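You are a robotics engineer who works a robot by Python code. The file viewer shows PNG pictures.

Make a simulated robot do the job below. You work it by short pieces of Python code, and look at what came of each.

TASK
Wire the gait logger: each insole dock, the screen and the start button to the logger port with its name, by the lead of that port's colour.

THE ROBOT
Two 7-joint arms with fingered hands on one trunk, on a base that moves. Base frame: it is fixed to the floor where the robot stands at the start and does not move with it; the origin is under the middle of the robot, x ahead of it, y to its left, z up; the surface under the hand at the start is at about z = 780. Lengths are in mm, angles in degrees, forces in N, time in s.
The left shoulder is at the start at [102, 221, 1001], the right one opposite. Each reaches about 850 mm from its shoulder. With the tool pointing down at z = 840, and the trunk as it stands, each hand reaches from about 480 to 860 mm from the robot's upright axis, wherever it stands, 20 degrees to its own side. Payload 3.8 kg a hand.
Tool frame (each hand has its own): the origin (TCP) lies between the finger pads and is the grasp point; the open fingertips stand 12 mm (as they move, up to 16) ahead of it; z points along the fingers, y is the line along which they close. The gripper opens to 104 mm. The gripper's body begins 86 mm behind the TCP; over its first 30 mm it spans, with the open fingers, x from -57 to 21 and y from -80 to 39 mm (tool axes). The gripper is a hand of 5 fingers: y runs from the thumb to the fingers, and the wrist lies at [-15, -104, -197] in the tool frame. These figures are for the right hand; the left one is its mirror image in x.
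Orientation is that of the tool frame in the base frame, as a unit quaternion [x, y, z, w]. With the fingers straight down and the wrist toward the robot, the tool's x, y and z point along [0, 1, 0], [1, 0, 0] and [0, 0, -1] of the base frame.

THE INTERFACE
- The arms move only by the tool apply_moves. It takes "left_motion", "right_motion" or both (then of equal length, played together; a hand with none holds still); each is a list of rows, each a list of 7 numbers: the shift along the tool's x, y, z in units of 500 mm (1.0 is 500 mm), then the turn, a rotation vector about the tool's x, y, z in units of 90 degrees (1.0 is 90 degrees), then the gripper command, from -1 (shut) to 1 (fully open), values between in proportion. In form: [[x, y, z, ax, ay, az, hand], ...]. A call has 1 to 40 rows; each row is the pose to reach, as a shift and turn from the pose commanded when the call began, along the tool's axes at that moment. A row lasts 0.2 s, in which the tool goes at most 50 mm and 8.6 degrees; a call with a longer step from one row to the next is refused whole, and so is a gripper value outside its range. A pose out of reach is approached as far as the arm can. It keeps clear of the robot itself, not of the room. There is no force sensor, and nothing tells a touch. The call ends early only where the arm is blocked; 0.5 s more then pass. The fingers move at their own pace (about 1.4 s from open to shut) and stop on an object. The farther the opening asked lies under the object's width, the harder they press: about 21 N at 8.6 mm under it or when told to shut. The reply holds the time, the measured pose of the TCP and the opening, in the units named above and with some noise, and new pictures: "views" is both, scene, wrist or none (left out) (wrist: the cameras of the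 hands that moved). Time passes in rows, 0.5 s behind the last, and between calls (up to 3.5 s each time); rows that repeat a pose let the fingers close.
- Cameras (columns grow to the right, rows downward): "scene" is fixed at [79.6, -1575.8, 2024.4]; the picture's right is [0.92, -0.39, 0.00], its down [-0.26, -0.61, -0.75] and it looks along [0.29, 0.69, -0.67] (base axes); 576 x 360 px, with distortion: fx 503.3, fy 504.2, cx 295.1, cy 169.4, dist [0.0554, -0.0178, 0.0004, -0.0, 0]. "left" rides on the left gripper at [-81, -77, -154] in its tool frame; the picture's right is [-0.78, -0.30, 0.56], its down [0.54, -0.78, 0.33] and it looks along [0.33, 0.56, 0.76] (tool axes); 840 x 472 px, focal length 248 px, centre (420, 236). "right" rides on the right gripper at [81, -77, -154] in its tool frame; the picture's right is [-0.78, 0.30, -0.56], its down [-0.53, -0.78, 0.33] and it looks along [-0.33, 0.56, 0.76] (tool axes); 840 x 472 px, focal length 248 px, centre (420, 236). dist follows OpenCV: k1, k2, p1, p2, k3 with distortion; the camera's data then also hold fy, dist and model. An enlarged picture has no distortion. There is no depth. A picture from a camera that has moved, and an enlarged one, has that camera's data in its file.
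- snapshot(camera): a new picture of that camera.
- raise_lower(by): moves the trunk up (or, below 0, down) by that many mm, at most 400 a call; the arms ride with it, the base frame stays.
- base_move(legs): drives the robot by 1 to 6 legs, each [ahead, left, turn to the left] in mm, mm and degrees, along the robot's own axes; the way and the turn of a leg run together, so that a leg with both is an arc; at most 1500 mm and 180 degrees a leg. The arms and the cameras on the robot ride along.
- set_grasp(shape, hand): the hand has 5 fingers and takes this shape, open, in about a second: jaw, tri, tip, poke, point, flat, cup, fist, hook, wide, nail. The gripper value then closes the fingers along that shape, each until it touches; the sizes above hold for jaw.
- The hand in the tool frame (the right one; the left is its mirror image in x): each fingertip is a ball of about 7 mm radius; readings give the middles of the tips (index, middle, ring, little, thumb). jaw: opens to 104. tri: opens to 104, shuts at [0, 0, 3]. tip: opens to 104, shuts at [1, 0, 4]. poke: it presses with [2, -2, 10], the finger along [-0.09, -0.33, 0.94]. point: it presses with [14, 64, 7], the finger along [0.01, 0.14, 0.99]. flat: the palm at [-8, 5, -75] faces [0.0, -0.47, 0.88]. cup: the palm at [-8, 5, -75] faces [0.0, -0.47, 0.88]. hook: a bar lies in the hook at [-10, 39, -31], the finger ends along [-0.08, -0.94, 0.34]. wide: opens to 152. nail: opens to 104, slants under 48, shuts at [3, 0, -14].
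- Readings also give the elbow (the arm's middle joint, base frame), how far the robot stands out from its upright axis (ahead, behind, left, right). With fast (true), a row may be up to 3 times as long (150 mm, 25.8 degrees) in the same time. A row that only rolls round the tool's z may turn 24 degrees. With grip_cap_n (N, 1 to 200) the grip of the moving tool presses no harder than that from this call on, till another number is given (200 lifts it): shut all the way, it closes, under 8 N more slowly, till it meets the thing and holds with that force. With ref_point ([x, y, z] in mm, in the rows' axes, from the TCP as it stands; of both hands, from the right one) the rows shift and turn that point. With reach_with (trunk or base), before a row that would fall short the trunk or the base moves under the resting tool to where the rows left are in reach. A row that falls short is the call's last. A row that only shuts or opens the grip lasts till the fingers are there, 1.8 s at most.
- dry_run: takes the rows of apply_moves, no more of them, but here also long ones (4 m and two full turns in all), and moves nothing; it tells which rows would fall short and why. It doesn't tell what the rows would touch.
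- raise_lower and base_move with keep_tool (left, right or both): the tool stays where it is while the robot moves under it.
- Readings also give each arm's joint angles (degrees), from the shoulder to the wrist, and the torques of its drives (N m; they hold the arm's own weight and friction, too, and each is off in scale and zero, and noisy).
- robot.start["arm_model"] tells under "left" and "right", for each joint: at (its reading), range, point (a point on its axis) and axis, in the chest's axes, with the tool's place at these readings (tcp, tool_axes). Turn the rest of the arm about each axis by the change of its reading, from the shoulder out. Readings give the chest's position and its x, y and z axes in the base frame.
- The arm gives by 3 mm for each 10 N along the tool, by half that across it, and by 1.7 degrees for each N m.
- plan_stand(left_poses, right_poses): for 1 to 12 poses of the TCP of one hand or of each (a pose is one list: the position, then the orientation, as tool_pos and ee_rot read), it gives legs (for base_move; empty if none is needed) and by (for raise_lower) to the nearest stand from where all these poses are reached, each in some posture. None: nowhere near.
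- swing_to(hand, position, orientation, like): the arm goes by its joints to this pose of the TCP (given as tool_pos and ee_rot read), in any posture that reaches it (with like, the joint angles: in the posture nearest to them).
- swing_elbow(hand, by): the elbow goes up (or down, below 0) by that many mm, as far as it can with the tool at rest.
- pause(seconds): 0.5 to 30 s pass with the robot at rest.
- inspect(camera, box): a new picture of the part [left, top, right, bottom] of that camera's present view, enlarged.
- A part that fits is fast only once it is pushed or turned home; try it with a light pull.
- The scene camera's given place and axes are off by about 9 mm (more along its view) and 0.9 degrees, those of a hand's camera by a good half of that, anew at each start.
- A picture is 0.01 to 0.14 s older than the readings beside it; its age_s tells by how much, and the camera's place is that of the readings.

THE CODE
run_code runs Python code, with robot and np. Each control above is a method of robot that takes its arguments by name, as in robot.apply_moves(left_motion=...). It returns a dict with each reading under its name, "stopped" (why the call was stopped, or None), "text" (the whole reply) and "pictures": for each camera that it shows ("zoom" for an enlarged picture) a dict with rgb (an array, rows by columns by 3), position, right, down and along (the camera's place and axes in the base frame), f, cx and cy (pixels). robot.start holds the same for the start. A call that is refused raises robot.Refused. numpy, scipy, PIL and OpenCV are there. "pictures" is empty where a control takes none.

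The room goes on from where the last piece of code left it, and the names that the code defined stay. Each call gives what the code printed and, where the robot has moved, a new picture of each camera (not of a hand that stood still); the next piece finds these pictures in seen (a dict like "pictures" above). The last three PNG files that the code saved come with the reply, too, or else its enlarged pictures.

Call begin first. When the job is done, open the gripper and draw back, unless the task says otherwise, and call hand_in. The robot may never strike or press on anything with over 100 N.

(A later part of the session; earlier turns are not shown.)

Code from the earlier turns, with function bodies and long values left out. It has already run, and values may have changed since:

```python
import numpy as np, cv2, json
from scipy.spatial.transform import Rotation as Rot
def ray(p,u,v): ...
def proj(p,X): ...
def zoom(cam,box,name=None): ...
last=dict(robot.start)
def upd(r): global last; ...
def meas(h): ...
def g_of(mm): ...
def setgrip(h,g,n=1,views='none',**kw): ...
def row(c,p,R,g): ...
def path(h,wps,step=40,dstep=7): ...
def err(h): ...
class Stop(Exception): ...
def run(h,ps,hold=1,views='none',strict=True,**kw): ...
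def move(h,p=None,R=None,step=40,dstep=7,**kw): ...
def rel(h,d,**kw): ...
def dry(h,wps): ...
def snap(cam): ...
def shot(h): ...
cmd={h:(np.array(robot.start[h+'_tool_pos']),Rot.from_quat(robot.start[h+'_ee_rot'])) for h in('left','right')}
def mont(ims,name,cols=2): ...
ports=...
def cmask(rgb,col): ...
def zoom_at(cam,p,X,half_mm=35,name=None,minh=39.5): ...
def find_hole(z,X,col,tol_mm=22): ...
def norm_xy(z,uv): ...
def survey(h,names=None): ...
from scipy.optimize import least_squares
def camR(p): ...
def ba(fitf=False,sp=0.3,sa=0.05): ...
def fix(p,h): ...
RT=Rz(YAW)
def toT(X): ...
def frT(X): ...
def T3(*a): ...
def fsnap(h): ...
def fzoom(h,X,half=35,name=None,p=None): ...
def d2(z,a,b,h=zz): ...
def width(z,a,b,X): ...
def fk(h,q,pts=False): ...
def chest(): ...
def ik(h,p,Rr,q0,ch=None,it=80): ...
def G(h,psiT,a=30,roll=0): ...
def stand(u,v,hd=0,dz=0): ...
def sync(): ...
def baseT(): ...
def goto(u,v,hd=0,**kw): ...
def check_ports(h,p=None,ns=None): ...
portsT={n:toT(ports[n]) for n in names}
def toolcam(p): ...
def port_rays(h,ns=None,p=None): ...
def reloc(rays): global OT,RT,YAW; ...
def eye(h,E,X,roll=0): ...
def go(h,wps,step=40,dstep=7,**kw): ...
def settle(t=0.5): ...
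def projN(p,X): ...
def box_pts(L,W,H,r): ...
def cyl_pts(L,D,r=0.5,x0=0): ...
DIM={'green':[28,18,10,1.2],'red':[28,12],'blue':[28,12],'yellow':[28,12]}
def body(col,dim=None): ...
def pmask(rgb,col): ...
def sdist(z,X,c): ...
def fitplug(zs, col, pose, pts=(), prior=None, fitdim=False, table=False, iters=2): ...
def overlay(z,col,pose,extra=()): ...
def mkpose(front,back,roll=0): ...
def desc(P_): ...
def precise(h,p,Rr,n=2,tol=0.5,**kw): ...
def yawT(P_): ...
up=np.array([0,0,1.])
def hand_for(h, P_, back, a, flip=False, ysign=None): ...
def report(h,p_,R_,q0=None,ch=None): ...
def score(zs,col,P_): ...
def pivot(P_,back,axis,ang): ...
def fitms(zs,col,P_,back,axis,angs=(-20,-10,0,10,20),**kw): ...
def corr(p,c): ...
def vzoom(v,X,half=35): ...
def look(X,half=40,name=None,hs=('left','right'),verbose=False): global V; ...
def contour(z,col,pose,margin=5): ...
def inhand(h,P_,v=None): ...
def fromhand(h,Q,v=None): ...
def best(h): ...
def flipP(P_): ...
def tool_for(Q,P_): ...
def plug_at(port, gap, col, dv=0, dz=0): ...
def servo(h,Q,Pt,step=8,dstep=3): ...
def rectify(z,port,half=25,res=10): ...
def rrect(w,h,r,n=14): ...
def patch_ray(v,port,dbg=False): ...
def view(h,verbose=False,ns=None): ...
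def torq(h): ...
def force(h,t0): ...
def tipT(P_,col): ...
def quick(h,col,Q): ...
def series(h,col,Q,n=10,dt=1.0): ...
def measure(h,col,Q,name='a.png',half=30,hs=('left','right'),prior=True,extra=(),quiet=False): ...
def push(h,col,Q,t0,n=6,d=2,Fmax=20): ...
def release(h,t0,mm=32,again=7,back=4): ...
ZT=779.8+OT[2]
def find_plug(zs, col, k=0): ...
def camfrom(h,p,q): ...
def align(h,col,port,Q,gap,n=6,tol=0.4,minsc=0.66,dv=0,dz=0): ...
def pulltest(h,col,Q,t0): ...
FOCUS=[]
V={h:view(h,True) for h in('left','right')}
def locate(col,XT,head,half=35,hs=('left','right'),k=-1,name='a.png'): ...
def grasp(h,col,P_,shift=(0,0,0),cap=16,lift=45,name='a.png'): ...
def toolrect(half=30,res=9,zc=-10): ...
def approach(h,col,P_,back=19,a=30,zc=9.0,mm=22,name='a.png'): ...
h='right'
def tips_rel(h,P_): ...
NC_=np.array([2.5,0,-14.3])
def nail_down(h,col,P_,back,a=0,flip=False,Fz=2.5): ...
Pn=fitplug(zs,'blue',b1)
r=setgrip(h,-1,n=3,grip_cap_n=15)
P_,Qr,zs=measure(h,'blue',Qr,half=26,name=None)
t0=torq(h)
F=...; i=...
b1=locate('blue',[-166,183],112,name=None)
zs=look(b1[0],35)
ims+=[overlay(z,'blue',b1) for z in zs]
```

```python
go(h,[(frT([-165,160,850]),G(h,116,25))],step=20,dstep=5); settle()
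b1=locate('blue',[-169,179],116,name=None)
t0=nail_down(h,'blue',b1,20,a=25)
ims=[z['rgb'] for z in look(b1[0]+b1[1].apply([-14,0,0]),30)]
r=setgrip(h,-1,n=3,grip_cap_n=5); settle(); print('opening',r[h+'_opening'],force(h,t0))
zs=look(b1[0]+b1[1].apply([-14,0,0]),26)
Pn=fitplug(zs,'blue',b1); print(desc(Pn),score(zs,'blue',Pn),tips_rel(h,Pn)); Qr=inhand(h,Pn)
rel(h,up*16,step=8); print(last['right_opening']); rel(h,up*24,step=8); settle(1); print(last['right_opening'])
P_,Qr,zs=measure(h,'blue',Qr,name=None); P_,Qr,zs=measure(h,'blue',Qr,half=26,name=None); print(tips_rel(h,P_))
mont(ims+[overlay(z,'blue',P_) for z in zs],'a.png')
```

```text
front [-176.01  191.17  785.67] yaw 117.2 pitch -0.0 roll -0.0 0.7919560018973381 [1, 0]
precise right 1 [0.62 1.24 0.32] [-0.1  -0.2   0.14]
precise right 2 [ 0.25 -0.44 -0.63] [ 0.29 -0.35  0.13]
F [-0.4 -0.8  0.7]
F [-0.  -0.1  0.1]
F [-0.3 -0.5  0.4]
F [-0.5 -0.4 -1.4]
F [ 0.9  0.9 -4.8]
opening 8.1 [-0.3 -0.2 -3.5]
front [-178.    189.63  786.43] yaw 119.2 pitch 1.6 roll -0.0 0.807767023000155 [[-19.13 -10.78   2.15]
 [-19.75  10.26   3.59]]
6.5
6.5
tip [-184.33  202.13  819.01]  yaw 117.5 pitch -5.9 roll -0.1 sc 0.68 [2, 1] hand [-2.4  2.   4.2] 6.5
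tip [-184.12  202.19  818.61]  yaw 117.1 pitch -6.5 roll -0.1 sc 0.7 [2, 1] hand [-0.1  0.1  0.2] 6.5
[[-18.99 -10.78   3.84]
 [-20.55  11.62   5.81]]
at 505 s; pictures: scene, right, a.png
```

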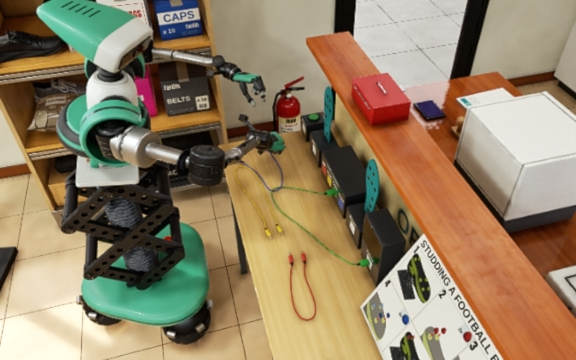

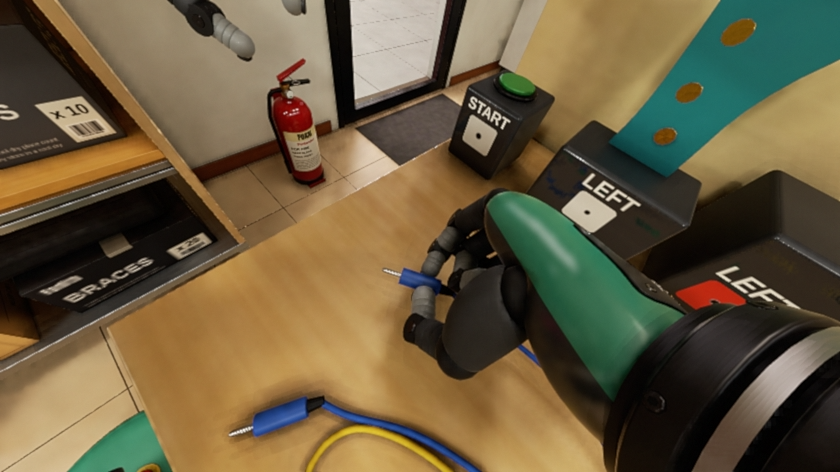

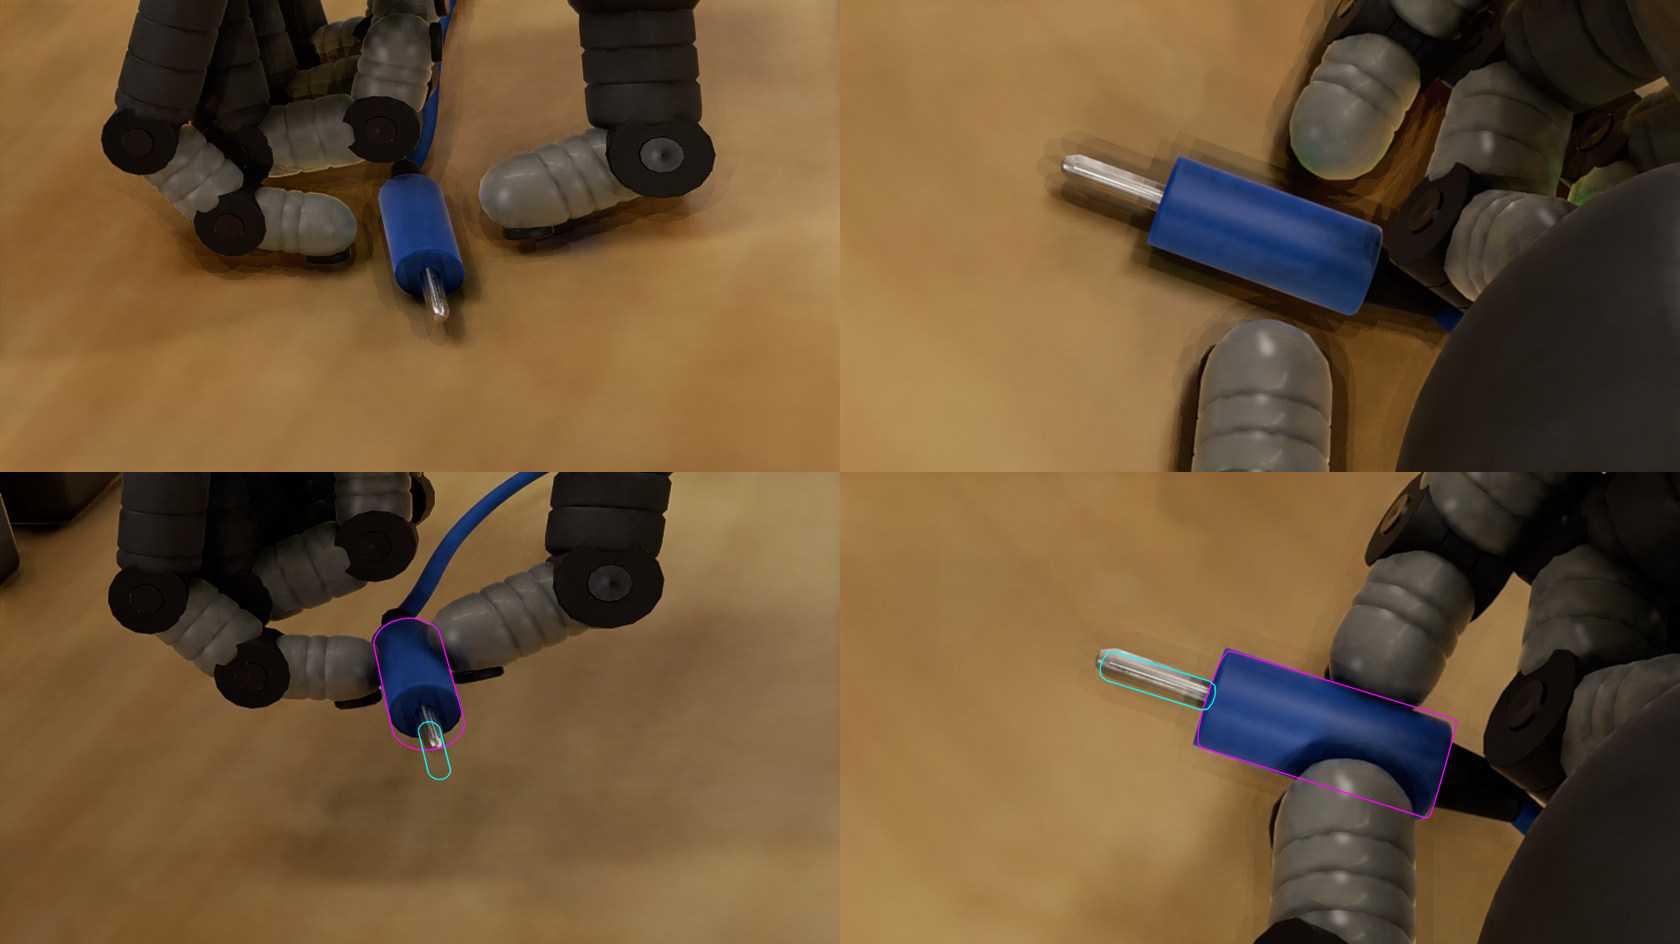

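```python
print(T3((zs[0],435,272),(zs[1],256,185)))
ims=[]
for z in zs:
    im=z['rgb'].copy()
    for u_,v_ in contour(z,'blue',P_,6): cv2.circle(im,(int(u_),int(v_)),1,(255,255,0),-1)
    ims.append(im)
Pm=fitplug(zs,'blue',P_,pts=[(zs[0],(435,270),[13.3,0,0]),(zs[1],(256,185),[13.8,0,0])],iters=3); print(desc(Pm),score(zs,'blue',Pm))
Pk=fitms(zs,'blue',P_,20,cmd[h][1].apply([0,1,0]),angs=(-15,-8,0,8,15)); print(desc(Pk))
mont(ims+[overlay(z,'blue',Pm) for z in zs],'a.png')
```

```text
(array([-185.15,  201.7 ,  824.75]), array([1., 1.]))
front [-178.84  189.59  824.07] yaw 118.1 pitch 3.1 roll -0.1 0.4042671390385065
[(np.float64(0.7), 15), (np.float64(0.7), 8), (np.float64(0.7), 0), (np.float64(0.7), -8), (np.float64(0.7), -15)]
front [-177.79  189.8   820.18] yaw 117.0 pitch -6.5 roll -0.1
at 505 s; pictures: a.png
```

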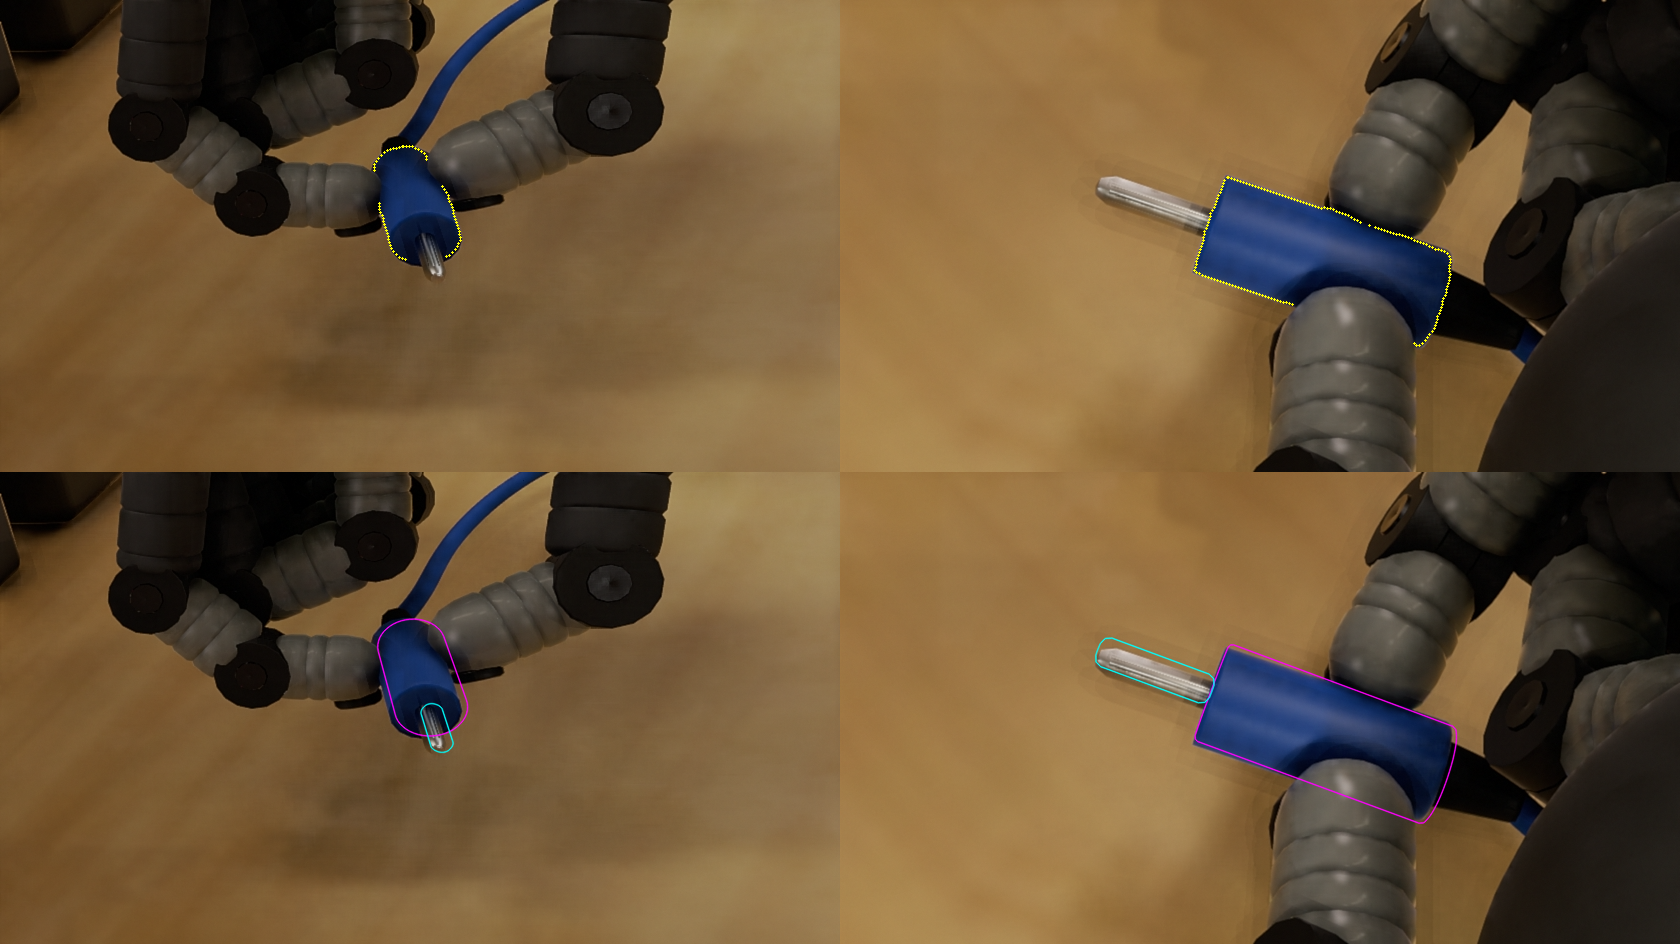

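```python
def fitplug(zs,col,pose,pts=(),prior=None,fitdim=False,table=False,iters=2):
    dim=np.array(DIM[col],float); nz=len(zs); nd=len(dim) if fitdim else 0
    sig=np.array([z.get('sig',0.8) for z in zs]); sh0=np.zeros(3*nz)
    for z in zs: z.setdefault('pos0',z['position'].copy()); z['position']=z['pos0'].copy()
    for it in range(iters):
        cs=[contour(z,col,pose,6 if it==0 else 2) for z in zs]
        def mk(x): return (pose[0]+x[:3],pose[1]*Rot.from_rotvec(x[3:6],degrees=True))
        def f(x):
            P_=mk(x); B=P_[1].apply(body(col,dim+x[6:6+nd] if fitdim else dim))+P_[0]; out=[]; sh=x[6+nd:].reshape(-1,3)
            for z,c,s_ in zip(zs,cs,sh):
                if len(c)==0: continue
                d=sdist(dict(z,position=z['pos0']+s_),B,c)/0.15
                sc=np.where(d<0,1.2,2.5) if k else 8.0
                out.append(np.sign(d)*sc*np.sqrt(np.log1p((d/sc)**2))*0.35)
            for z,uv,mp in pts:
                i=[j for j in range(nz) if zs[j] is z][0]
                o,d=ray(z,*uv); o=z['pos0']+sh[i]; X=P_[1].apply(mp)+P_[0]; out.append((o+d*((X-o)@d)-X)/0.12)
            if table: out.append([(B[:,2].min()-ZT)/0.3,P_[1].apply([1,0,0])[2]*57/0.5])
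            if prior: out.append(prior(P_))
            out.append((sh/sig[:,None]).ravel())
            out.append(x[:3]/20); out.append(x[3:6]/np.array([0.1 if col!='green' else 20,20,20]))
            return np.concatenate([np.atleast_1d(o) for o in out])
        x=np.r_[np.zeros(6+nd),sh0]
        for k in((0,1) if it==0 else (1,)): x=least_squares(f,x,max_nfev=30).x
        pose=mk(x); sh0=x[6+nd:]
        for z,s_ in zip(zs,sh0.reshape(-1,3)): z['position']=z['pos0']+s_
        if fitdim: dim=dim+x[6:6+nd]
    return (pose,dim) if fitdim else pose
def vzoom(v,X,half=35):
    z=zoom_at(v['h'],v,X,half)
    if z is None: return None
    z=corr(fix(z,v['h']),v['c']); n=v.get('nports',0)
    z['sig']=0.12 if (FOCUS and n>=1 and np.linalg.norm(X-ports[FOCUS[0]])<60) else (0.4 if n>=3 else 1.0)
    return z
Pm,d=fitplug(zs,'blue',P_,fitdim=True); print(desc(Pm),d)
r=setgrip(h,-1,n=3,grip_cap_n=14); settle()
P_,Qr,zs=measure(h,'blue',inhand(h,Pm),half=26,name=None); P_,Qr,zs=measure(h,'blue',Qr,half=26); print(tips_rel(h,P_),Qr[0],Qr[1].apply([1,0,0]))
print([z['position']-z['pos0'] for z in zs])
```

```text
front [-178.58  189.7   823.78] yaw 118.8 pitch 1.3 roll -0.0 [27.91 11.61]
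tip [-185.64  201.58  823.1 ]  yaw 119.2 pitch 1.8 roll -0.1 sc 0.85 [2, 1] hand [-0.6 -0.4  1. ] 5.6
tip [-185.66  201.43  822.99]  yaw 119.3 pitch 2.1 roll -0.1 sc 0.87 [2, 1] hand [-0.2 -0.   0.1] 5.6
[[-18.    -9.22   5.63]
 [-19.09  11.23   6.53]] [18.34 -2.08 -2.04] [ 0.92 -0.04  0.38]
[array([-0.43,  0.43, -0.86]), array([ 0.43, -0.4 ,  0.91])]
at 506 s; pictures: scene, a.png
```

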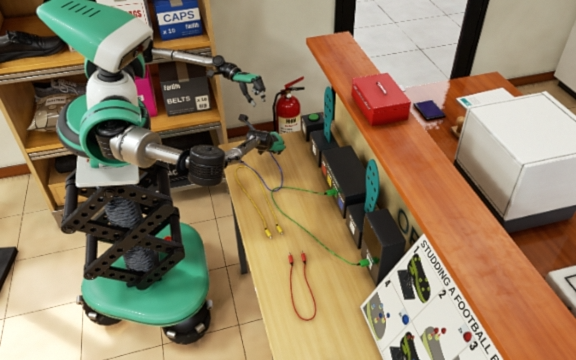

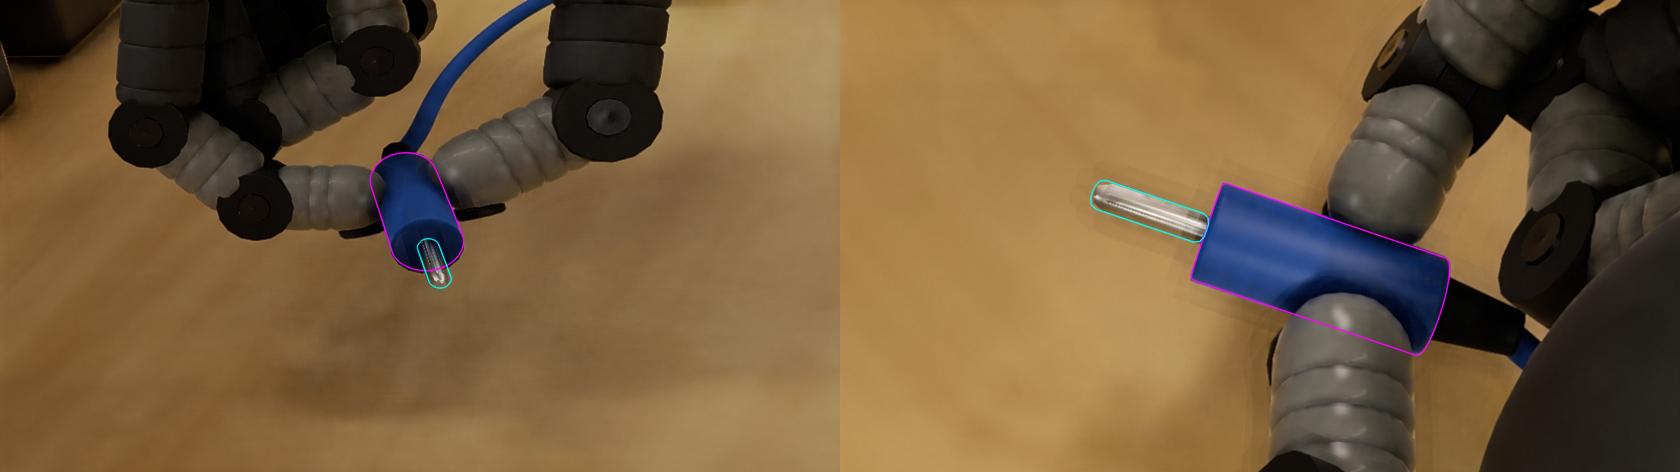

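```python
DIM['blue']=[28.0,11.7]; DIM['red']=[28.0,11.7]
go(h,[(frT([-150,120,865]),G(h,70,23)),(frT([-125,0,868]),G(h,25,23)),(frT([-110,-120,865]),G(h,5,23))],step=18,dstep=5); settle()
print(last['right_opening'],last['right_joint angles'])
z1_=zoom('scene',[200,120,392,240])
pe,Re=eye('left',[-300,290,985],[-60,-80,815],30); go('left',[(pe,Re)])
goto(-700,20); settle(); print(last['right_opening'],toT(meas(h)[0]))
z2_=zoom('scene',[200,140,392,260])
mont([z1_,z2_],'a.png')
```

```text
5.9 [99.7, 54.6, -102.7, 102.0, 46.1, -90.7, 143.9]
base None (array([-703.31,   14.45]), np.float64(-1.1039277606726126))
5.8 [-119.26 -314.81  866.18]
at 516 s; pictures: scene, right, left, a.png
```

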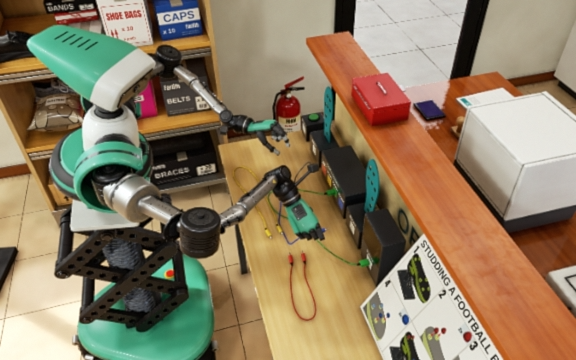

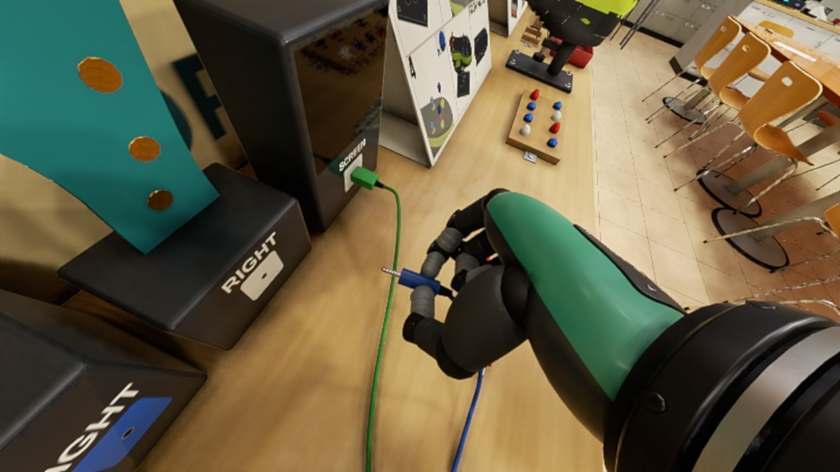

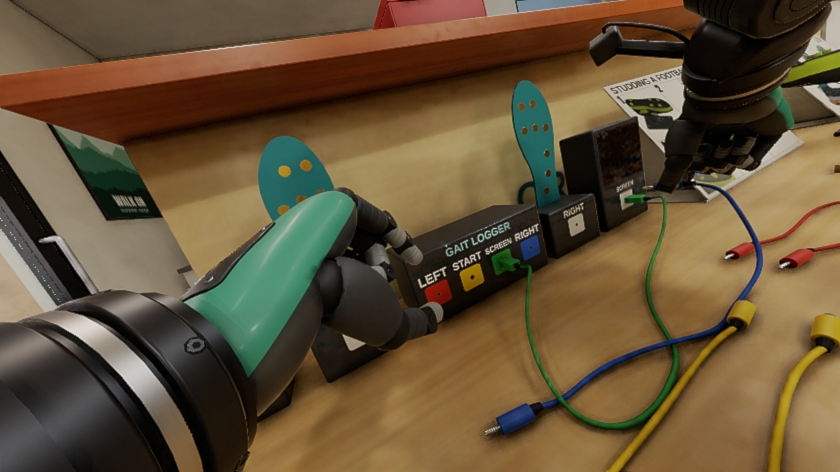

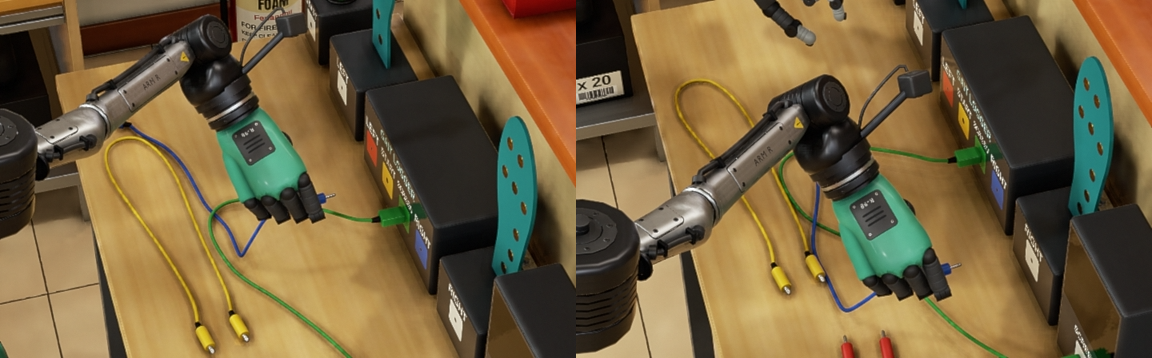

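```python
ims=[]
for d in (55,55):
    go(h,[(cmd[h][0]+RT.apply([10,-d,0]),None)],step=8); settle()
    v=view('left'); ims.append(vzoom(v,frT([-150,-60,785]),110)['rgb']); print(last['right_opening'])
mont(ims,'a.png')
```

```text
5.3
4.7
at 522 s; pictures: scene, right, a.png
```

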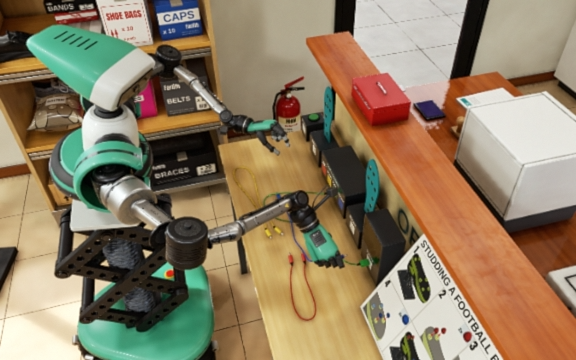

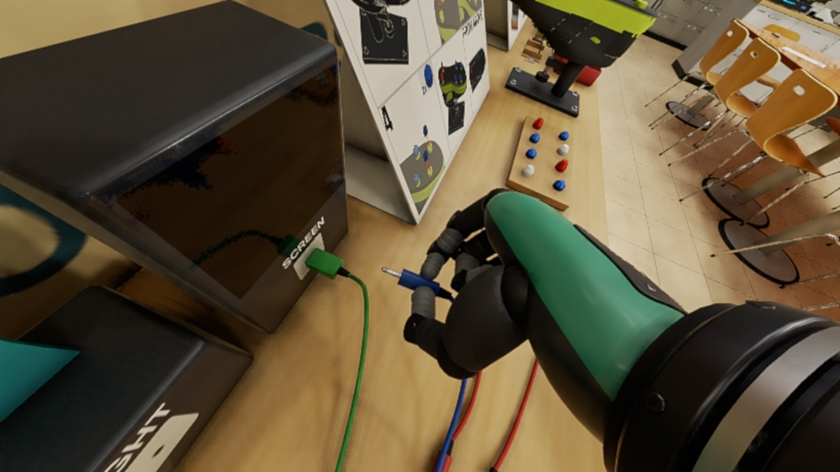

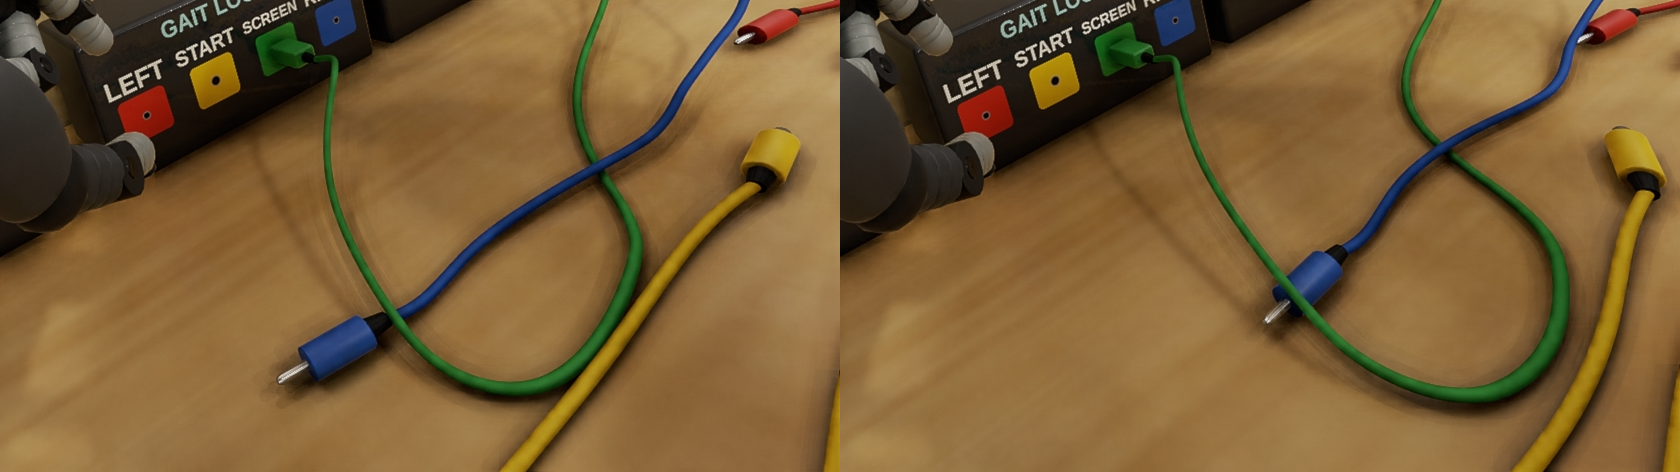

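```python
go(h,[(cmd[h][0]+RT.apply([-8,-50,0]),None)],step=8); settle()
v=view('left'); ims=[vzoom(v,frT([-150,-80,785]),110)['rgb']]; print(last['right_opening'])
FOCUS=['rdock']
def level(h,Q,port,gap,col,dz=0,roll=0):
    # tool pose with the plug's axis on the port's, the pinch line level
    a=Q[1].apply([1,0,0]); Rr,_=Rot.align_vectors([RT.apply([1,0,0]),RT.apply([0,-1 if h=='right' else 1,0])],[a,[0,1,0]],weights=[np.inf,1])
    Rr=Rot.from_rotvec(RT.apply([1,0,0])*roll,degrees=True)*Rr
    return plug_at(port,gap,col,0,dz)[0]-Rr.apply(Q[0]),Rr
p_,R_=level(h,Qr,'rdock',35,'blue',12); report(h,p_,R_)
go(h,[(frT([-95,-330,860]),None),(p_,R_)],step=15,dstep=4); settle()
pe,Re=eye('left',[-290,65,970],[-40,-281,825],30); report('left',pe,Re); go('left',[(pe,Re)]); settle()
print(last['right_joint angles'])
P_,Qr,zs=measure(h,'blue',Qr,name=None); P_,Qr,zs=measure(h,'blue',Qr,name=None); print(tips_rel(h,P_))
v=V['left']; ims.append(vzoom(v,frT([-150,-150,785]),120)['rgb'])
mont(ims+[overlay(z,'blue',P_,[ports['rdock']]) for z in zs],'a.png')
```

```text
4.7
right tcp [ -65. -283.  828.] wrist [-151. -176. 1004.] cam [ -47. -206. 1001.] q [  66.   34.  -59.   81.   19. -101.  131.] 0.0 14 elbow [-429. -352.  992.]
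left tcp [-114.   29.  903.] wrist [-281.  172.  944.] cam [-288.   66.  970.] q [ 77.  51. -93. 110. 141.  32. -47.] 0.0 23 elbow [-447.  441. 1036.]
[95.0, 38.4, -101.9, 81.4, 48.3, -89.9, 148.1]
tip [-34.48  -0.61  11.35]  yaw -5.2 pitch -0.7 roll 0.3 sc 0.76 [3, 1] hand [0.5 0.2 0.5] 5.6
tip [-34.57  -0.72  10.98]  yaw -5.7 pitch -1.4 roll 0.3 sc 0.77 [3, 1] hand [-0.1  0.1  0.1] 5.6
[[-17.84 -10.86   4.82]
 [-21.79  10.13   5.55]]
at 530 s; pictures: scene, right, left, a.png
```

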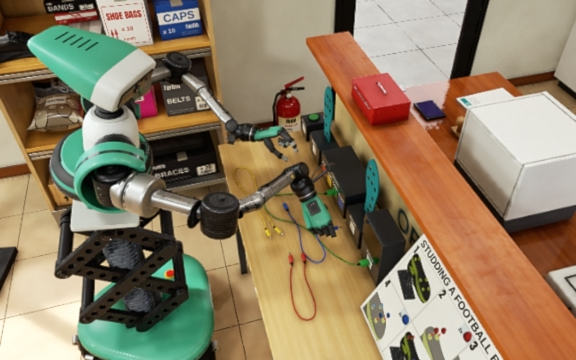

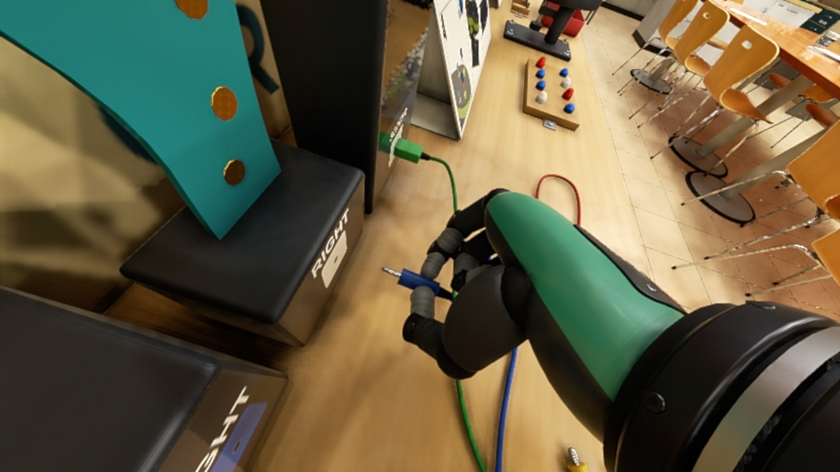

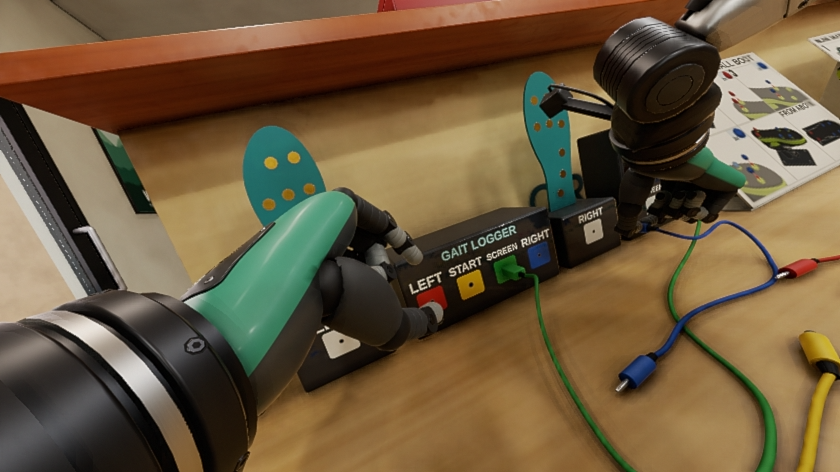

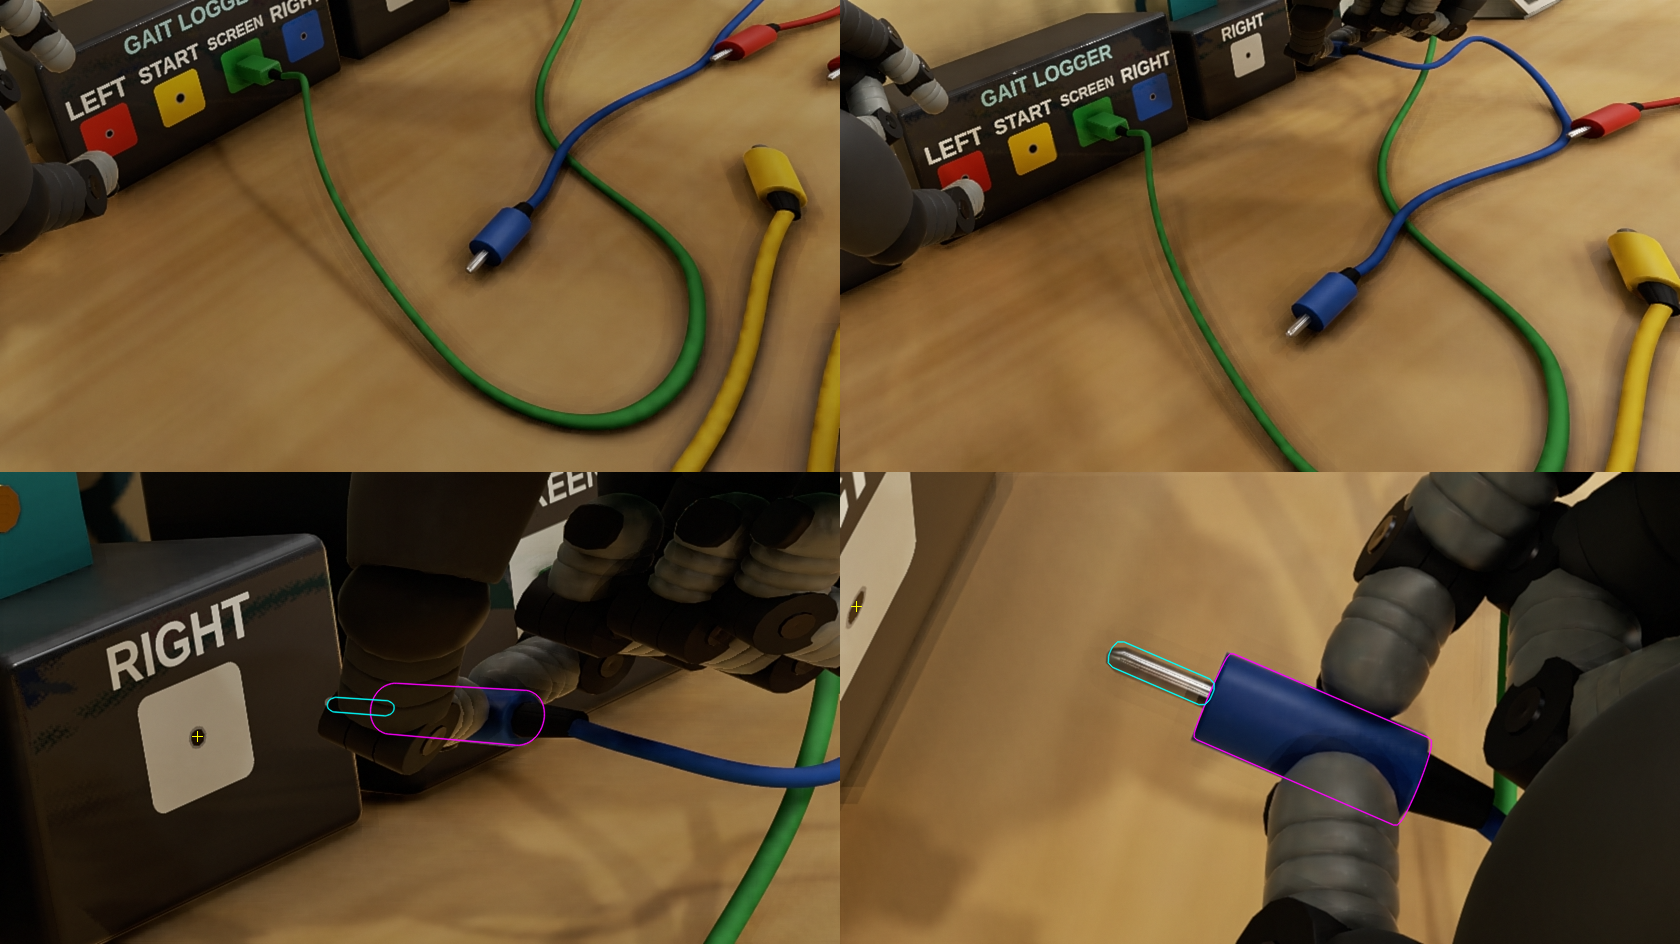

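```python
# insole position from its studs, seen by both cameras
vl,vr=V['left'],V['right']
print('insole studs',T3((vl,564,192),(vr,234,172)),T3((vl,562,174),(vr,224,103)))
OBS=[([0,-207,0],[200,33,887]),([0,63,0],[200,173,862]),([0,-337,0],[200,-226,862]),([0,215,0],[200,290,875]),([28,66,0],[200,170,1090]),([28,-333,0],[200,-229,1090]),([0,-487,0],[200,-356,972]),([105,-2000,0],[300,312,1200]),([25,-2000,1148],[400,315,1200]),([-335,-2000,0],[200,302,800]),([-70,-950,0],[200,-515,880]),([-25,-950,0],[200,-515,1050]),([-292,-1105,0],[0,-985,980])]
HP=np.array([[x,y,z,8] for x in(-50,16) for y,z in((-45,-60),(-55,-120),(50,-30),(50,-75),(20,-120))]+[[0,25,2,9],[0,-25,2,9],[-15,-70,-150,42],[-15,-104,-197,45],[81,-77,-154,26]],float)
def clear(h,p_,R_,q=None,skip=0):
    sg=np.array([1 if h=='right' else -1,1,1]); X=toT(p_+R_.apply(HP[:,:3]*sg)); r=HP[:,3]
    if q is not None:
        cp,cR=chest(); J=fk(h,q)[2]; w=cp+cR@J[5][0]; el=cp+cR@J[3][0]
        X=np.r_[X,toT(np.array([w,el]+[el+(w-el)*t for t in(.25,.5,.75)]))]; r=np.r_[r,58,60,35,35,35]
    d=[np.linalg.norm(np.maximum(0,np.maximum(np.array(a)-X,X-np.array(b))),axis=1)-r for a,b in OBS]
    return np.min(d)
def eye_search(h,port,azs=(66,72),ds=(360,430),els=(16,24),rolls=(-45,-25,-5,15)):
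    sg=1 if h=='left' else -1; X=portsT[port]+[-10,0,0]; out=[]
    for az in azs:
      for D in ds:
        for el in els:
          for roll in rolls:
            E=X+D*np.array([-np.cos(np.radians(az))*np.cos(np.radians(el)),sg*np.sin(np.radians(az))*np.cos(np.radians(el)),np.sin(np.radians(el))])
            p_,R_=eye(h,E,X,roll); c=clear(h,p_,R_)
            if c<12: continue
            q,e_,mg,elb=ik(h,p_,R_,last[h+'_joint angles'],it=50)
            if e_<1: out.append((az,D,el,roll,round(min(c,clear(h,p_,R_,q))),round(mg),p_,R_))
    for o in out: print(o[:6],toT(o[6]).round())
    return out
eo=eye_search('left','rdock')
```

```text
insole studs (array([  45.47, -282.07,  890.99]), array([2.8, 2.8])) (array([  50.23, -294.24,  919.36]), array([0.4, 0.4]))
(66, 360, 16, -45, 80, 44) [ -33. -101.  991.]
(66, 360, 16, -25, 51, 43) [ -4. -80. 967.]
(66, 360, 16, -5, 15, 42) [ 15. -62. 934.]
(66, 360, 24, -45, 69, 40) [ -23. -124. 1014.]
(66, 360, 24, -25, 54, 40) [   5. -100.  991.]
(66, 360, 24, -5, 33, 41) [ 22. -77. 959.]
(66, 430, 16, -45, 74, 58) [ -61.  -39. 1010.]
(66, 430, 16, -25, 44, 57) [-31. -19. 987.]
(66, 430, 16, -5, 31, 57) [-13.  -0. 953.]
(66, 430, 24, -45, 75, 54) [ -49.  -65. 1042.]
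(66, 430, 24, -25, 38, 54) [ -21.  -42. 1020.]
(66, 430, 24, -5, 24, 53) [ -4. -19. 988.]
(72, 360, 16, -45, 39, 36) [-14. -99. 991.]
(72, 360, 16, -25, 20, 31) [ 17. -82. 967.]
(72, 360, 24, -45, 30, 32) [  -7. -123. 1014.]
(72, 360, 24, -25, 19, 29) [  24. -103.  991.]
(72, 430, 16, -45, 40, 51) [ -35.  -35. 1010.]
(72, 430, 24, -45, 50, 47) [ -26.  -62. 1042.]
(72, 430, 24, -25, 16, 46) [   4.  -42. 1020.]
at 530 s; pictures: none, as the robot has not moved
```

```python
def safe_go(h,wps,minc=15,**kw):
    c=min(clear(h,p_,R_) for p_,R_ in path(h,wps,20,5)); print('path clearance',round(c))
    if c<minc: raise Stop()
    return go(h,wps,**kw)
o=[o for o in eo if o[:4]==(72,430,16,-45)][0]
safe_go('left',[(o[6]+RT.apply([-50,30,10]),o[7]),(o[6],o[7])],step=25,dstep=6); settle()
print(last['left_joint angles'],clear('left',*meas('left'),last['left_joint angles']))
P_,Qr,zs=measure(h,'blue',Qr,name=None); P_,Qr,zs=measure(h,'blue',Qr,extra=[ports['rdock']])
```

```text
path clearance 40
[102.3, 24.9, -115.4, 60.8, 41.4, 53.8, 7.5] 38.46705210299985
tip [-34.21  -0.07  12.32]  yaw -4.3 pitch 1.6 roll 0.3 sc 0.76 [2, 1] hand [ 0.5 -0.3 -0.3] 5.6
tip [-34.26  -0.13  12.16]  yaw -4.4 pitch 1.6 roll 0.3 sc 0.79 [2, 1] hand [-0.1  0.1  0.1] 5.6
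at 535 s; pictures: scene, left, a.png
```

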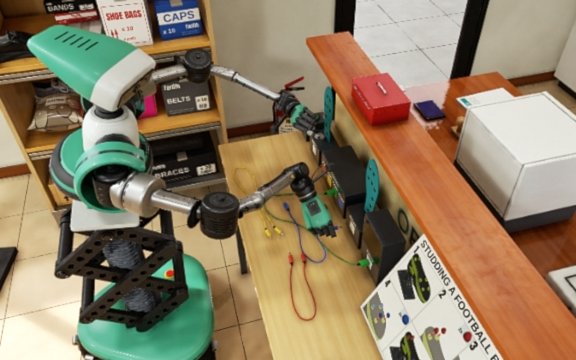

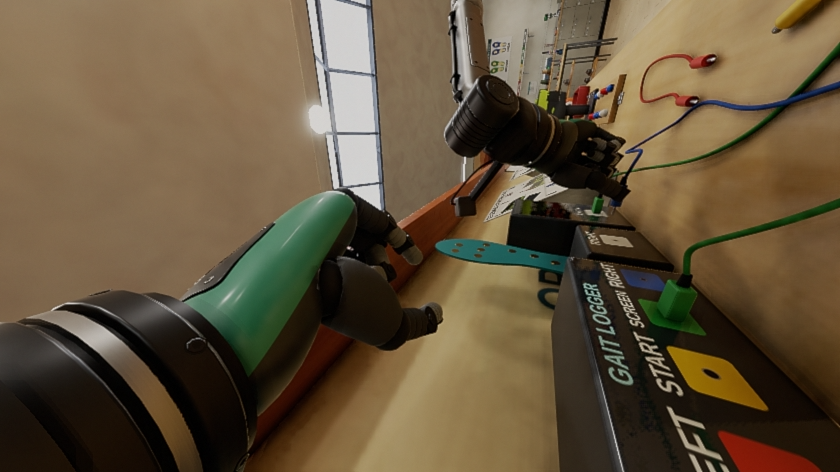

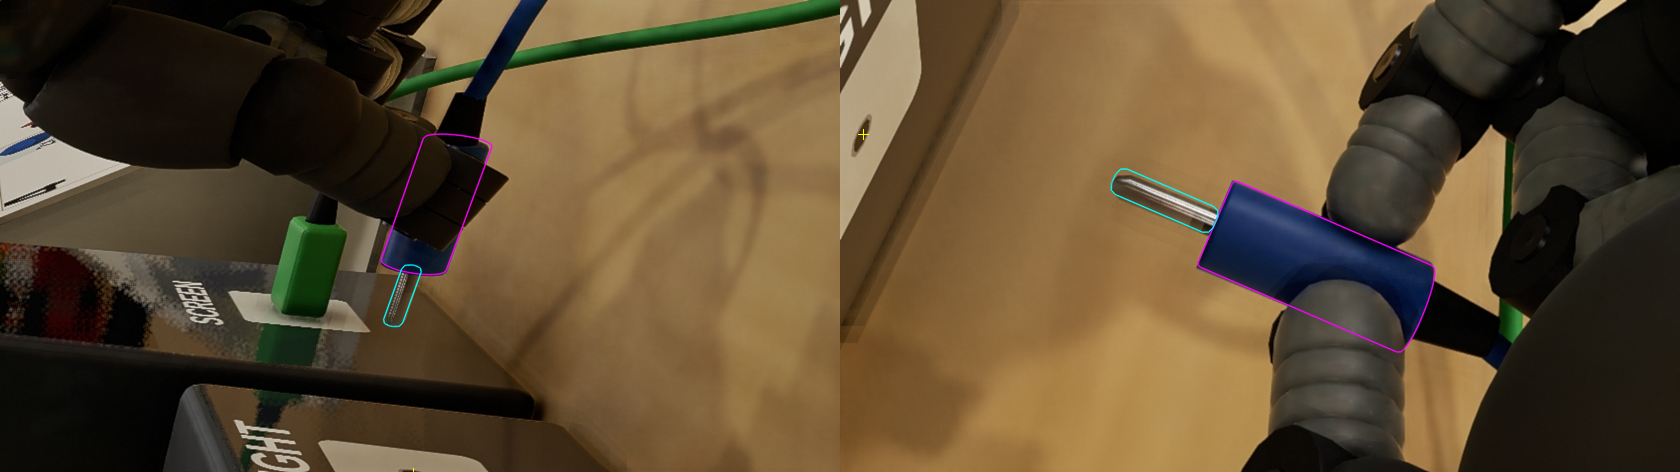

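```python
cmd[h]=toolcam(V[h]); go(h,[level(h,Qr,'rdock',12,'blue')],step=6,dstep=2); settle()
ok,P_,Qr,zs=align(h,'blue','rdock',Qr,6,n=2,tol=0.8,minsc=0.6)
ok,P_,Qr,zs=align(h,'blue','rdock',Qr,2,n=6,tol=0.35,minsc=0.6)
def crop(z,im,X,r=110,k=2):
    uv=proj(z,X); return cv2.resize(cv2.getRectSubPix(im,(2*r,2*r),(float(uv[0]),float(uv[1]))),None,fx=k,fy=k,interpolation=cv2.INTER_CUBIC)
def tipshow(zs,col,P_,port,name='a.png'):
    X=ports[port]-RT.apply([5,0,0]); g=lambda im:(255*(im/255.)**0.75).astype(np.uint8)
    mont([crop(z,g(overlay(z,col,P_,[ports[port]])),X) for z in zs]+[crop(z,g(z['rgb']),X) for z in zs],name,4)
tipshow(zs,'blue',P_,'rdock'); print(last['right_joint angles'])
```

```text
tip [-12.23   0.42  -0.2 ]  yaw -0.3 pitch -0.0 roll -0.1 sc 0.74 [3, 1] hand [-0.   0.1 -0.1] 5.6
tip [-5.95  0.88 -1.44]  yaw 2.1 pitch -0.8 roll 0.0 sc 0.71 [3, 1] hand [-0.5 -0.7  0.8] 4.4
aligned False
tip [-6.    0.96 -1.42]  yaw 2.5 pitch -0.6 roll 0.0 sc 0.71 [3, 1] hand [-0.1  0.  -0. ] 4.4
tip [-1.16  0.37  0.44]  yaw 0.3 pitch -0.8 roll -0.3 sc 0.73 [3, 1] hand [ 0.1 -0.2 -0.2] 4.4
tip [-1.75 -0.85 -0.22]  yaw -2.5 pitch -1.9 roll -0.3 sc 0.62 [3, 1] hand [ 0.5  0.3 -1.2] 5.2
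tip [-2.67 -1.08  0.93]  yaw 1.0 pitch 2.0 roll -0.2 sc 0.72 [3, 1] hand [-0.2  0.2  0.6] 5.2
tip [-1.56  0.09 -0.33]  yaw 0.2 pitch 0.0 roll -0.3 sc 0.72 [3, 1] hand [-0.1  0.1  0.3] 5.2
aligned True
[93.1, 33.5, -101.1, 70.6, 47.5, -84.5, 140.7]
at 544 s; pictures: scene, right, a.png
```

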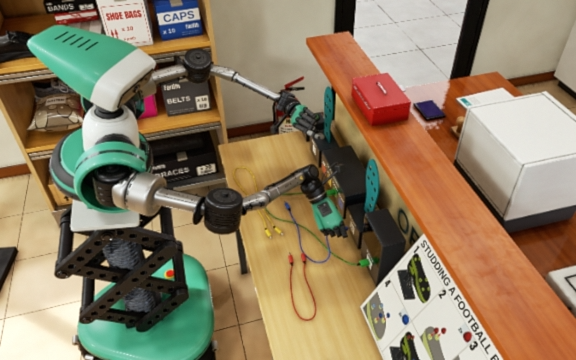

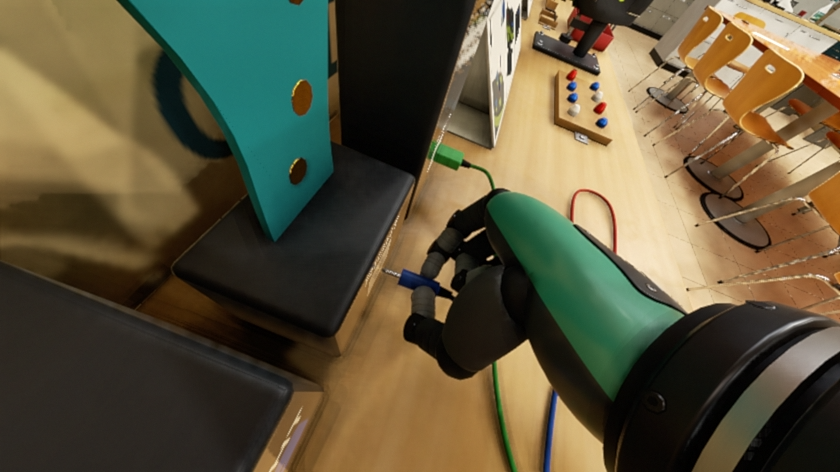

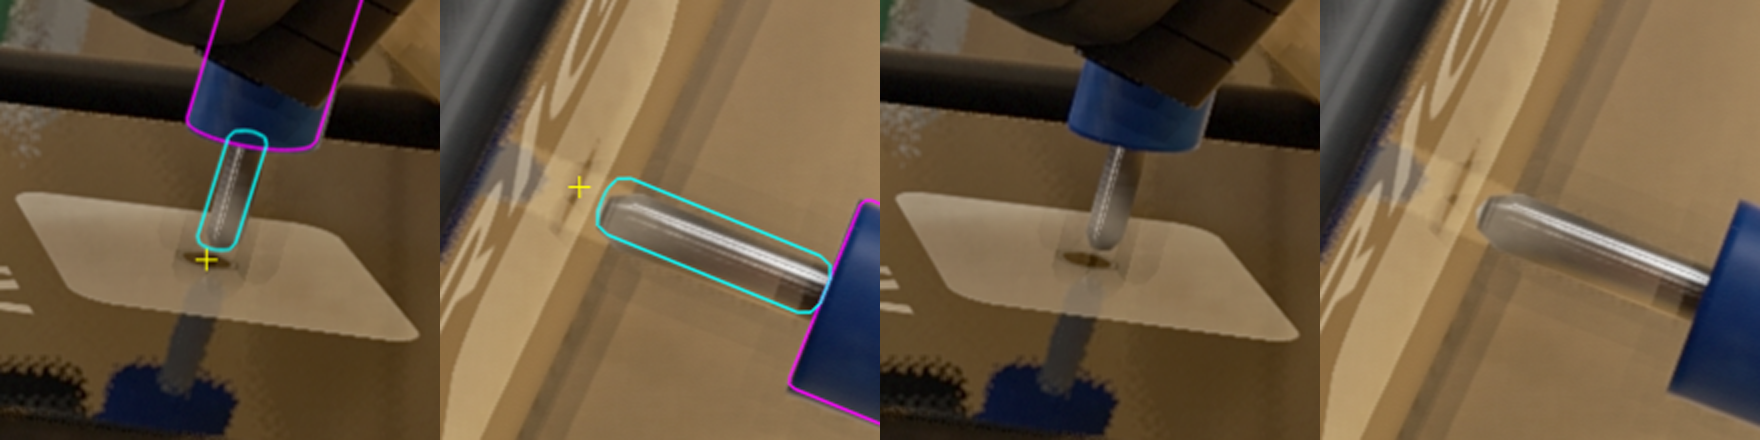

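```python
nT=RT.apply([1,0,0]); t0=torq(h)
rel(h,RT.apply([2.5,-0.4,0.3]),step=1.5)
P_,Qn=push(h,'blue',Qr,t0,n=4,Fmax=9)
```

```text
tip [ 2.52 -0.45  0.67]  yaw -0.1 pitch 0.2 roll -0.4 sc 0.72 [3, 1] hand [ 0.1  0.1 -0. ] 5.3
   F [0.2 0.6 0.5]
tip [ 3.78 -0.64 -0.21]  yaw 0.2 pitch -2.5 roll -0.5 sc 0.71 [3, 1] hand [-0.9 -0.   0.8] 5.0
   F [1.2 0.2 0.4]
tip [ 6.24 -0.98 -0.63]  yaw -2.3 pitch -3.0 roll -0.5 sc 0.67 [3, 1] hand [ 0.3  0.2 -1. ] 5.1
   F [1.4 0.1 0. ]
tip [ 7.79 -1.64 -0.5 ]  yaw -2.8 pitch -0.2 roll -0.6 sc 0.74 [3, 1] hand [-1.6  0.   1.2] 4.9
   F [ 0.3  0.9 -0.6]
at 551 s; pictures: scene, right, a.png
```

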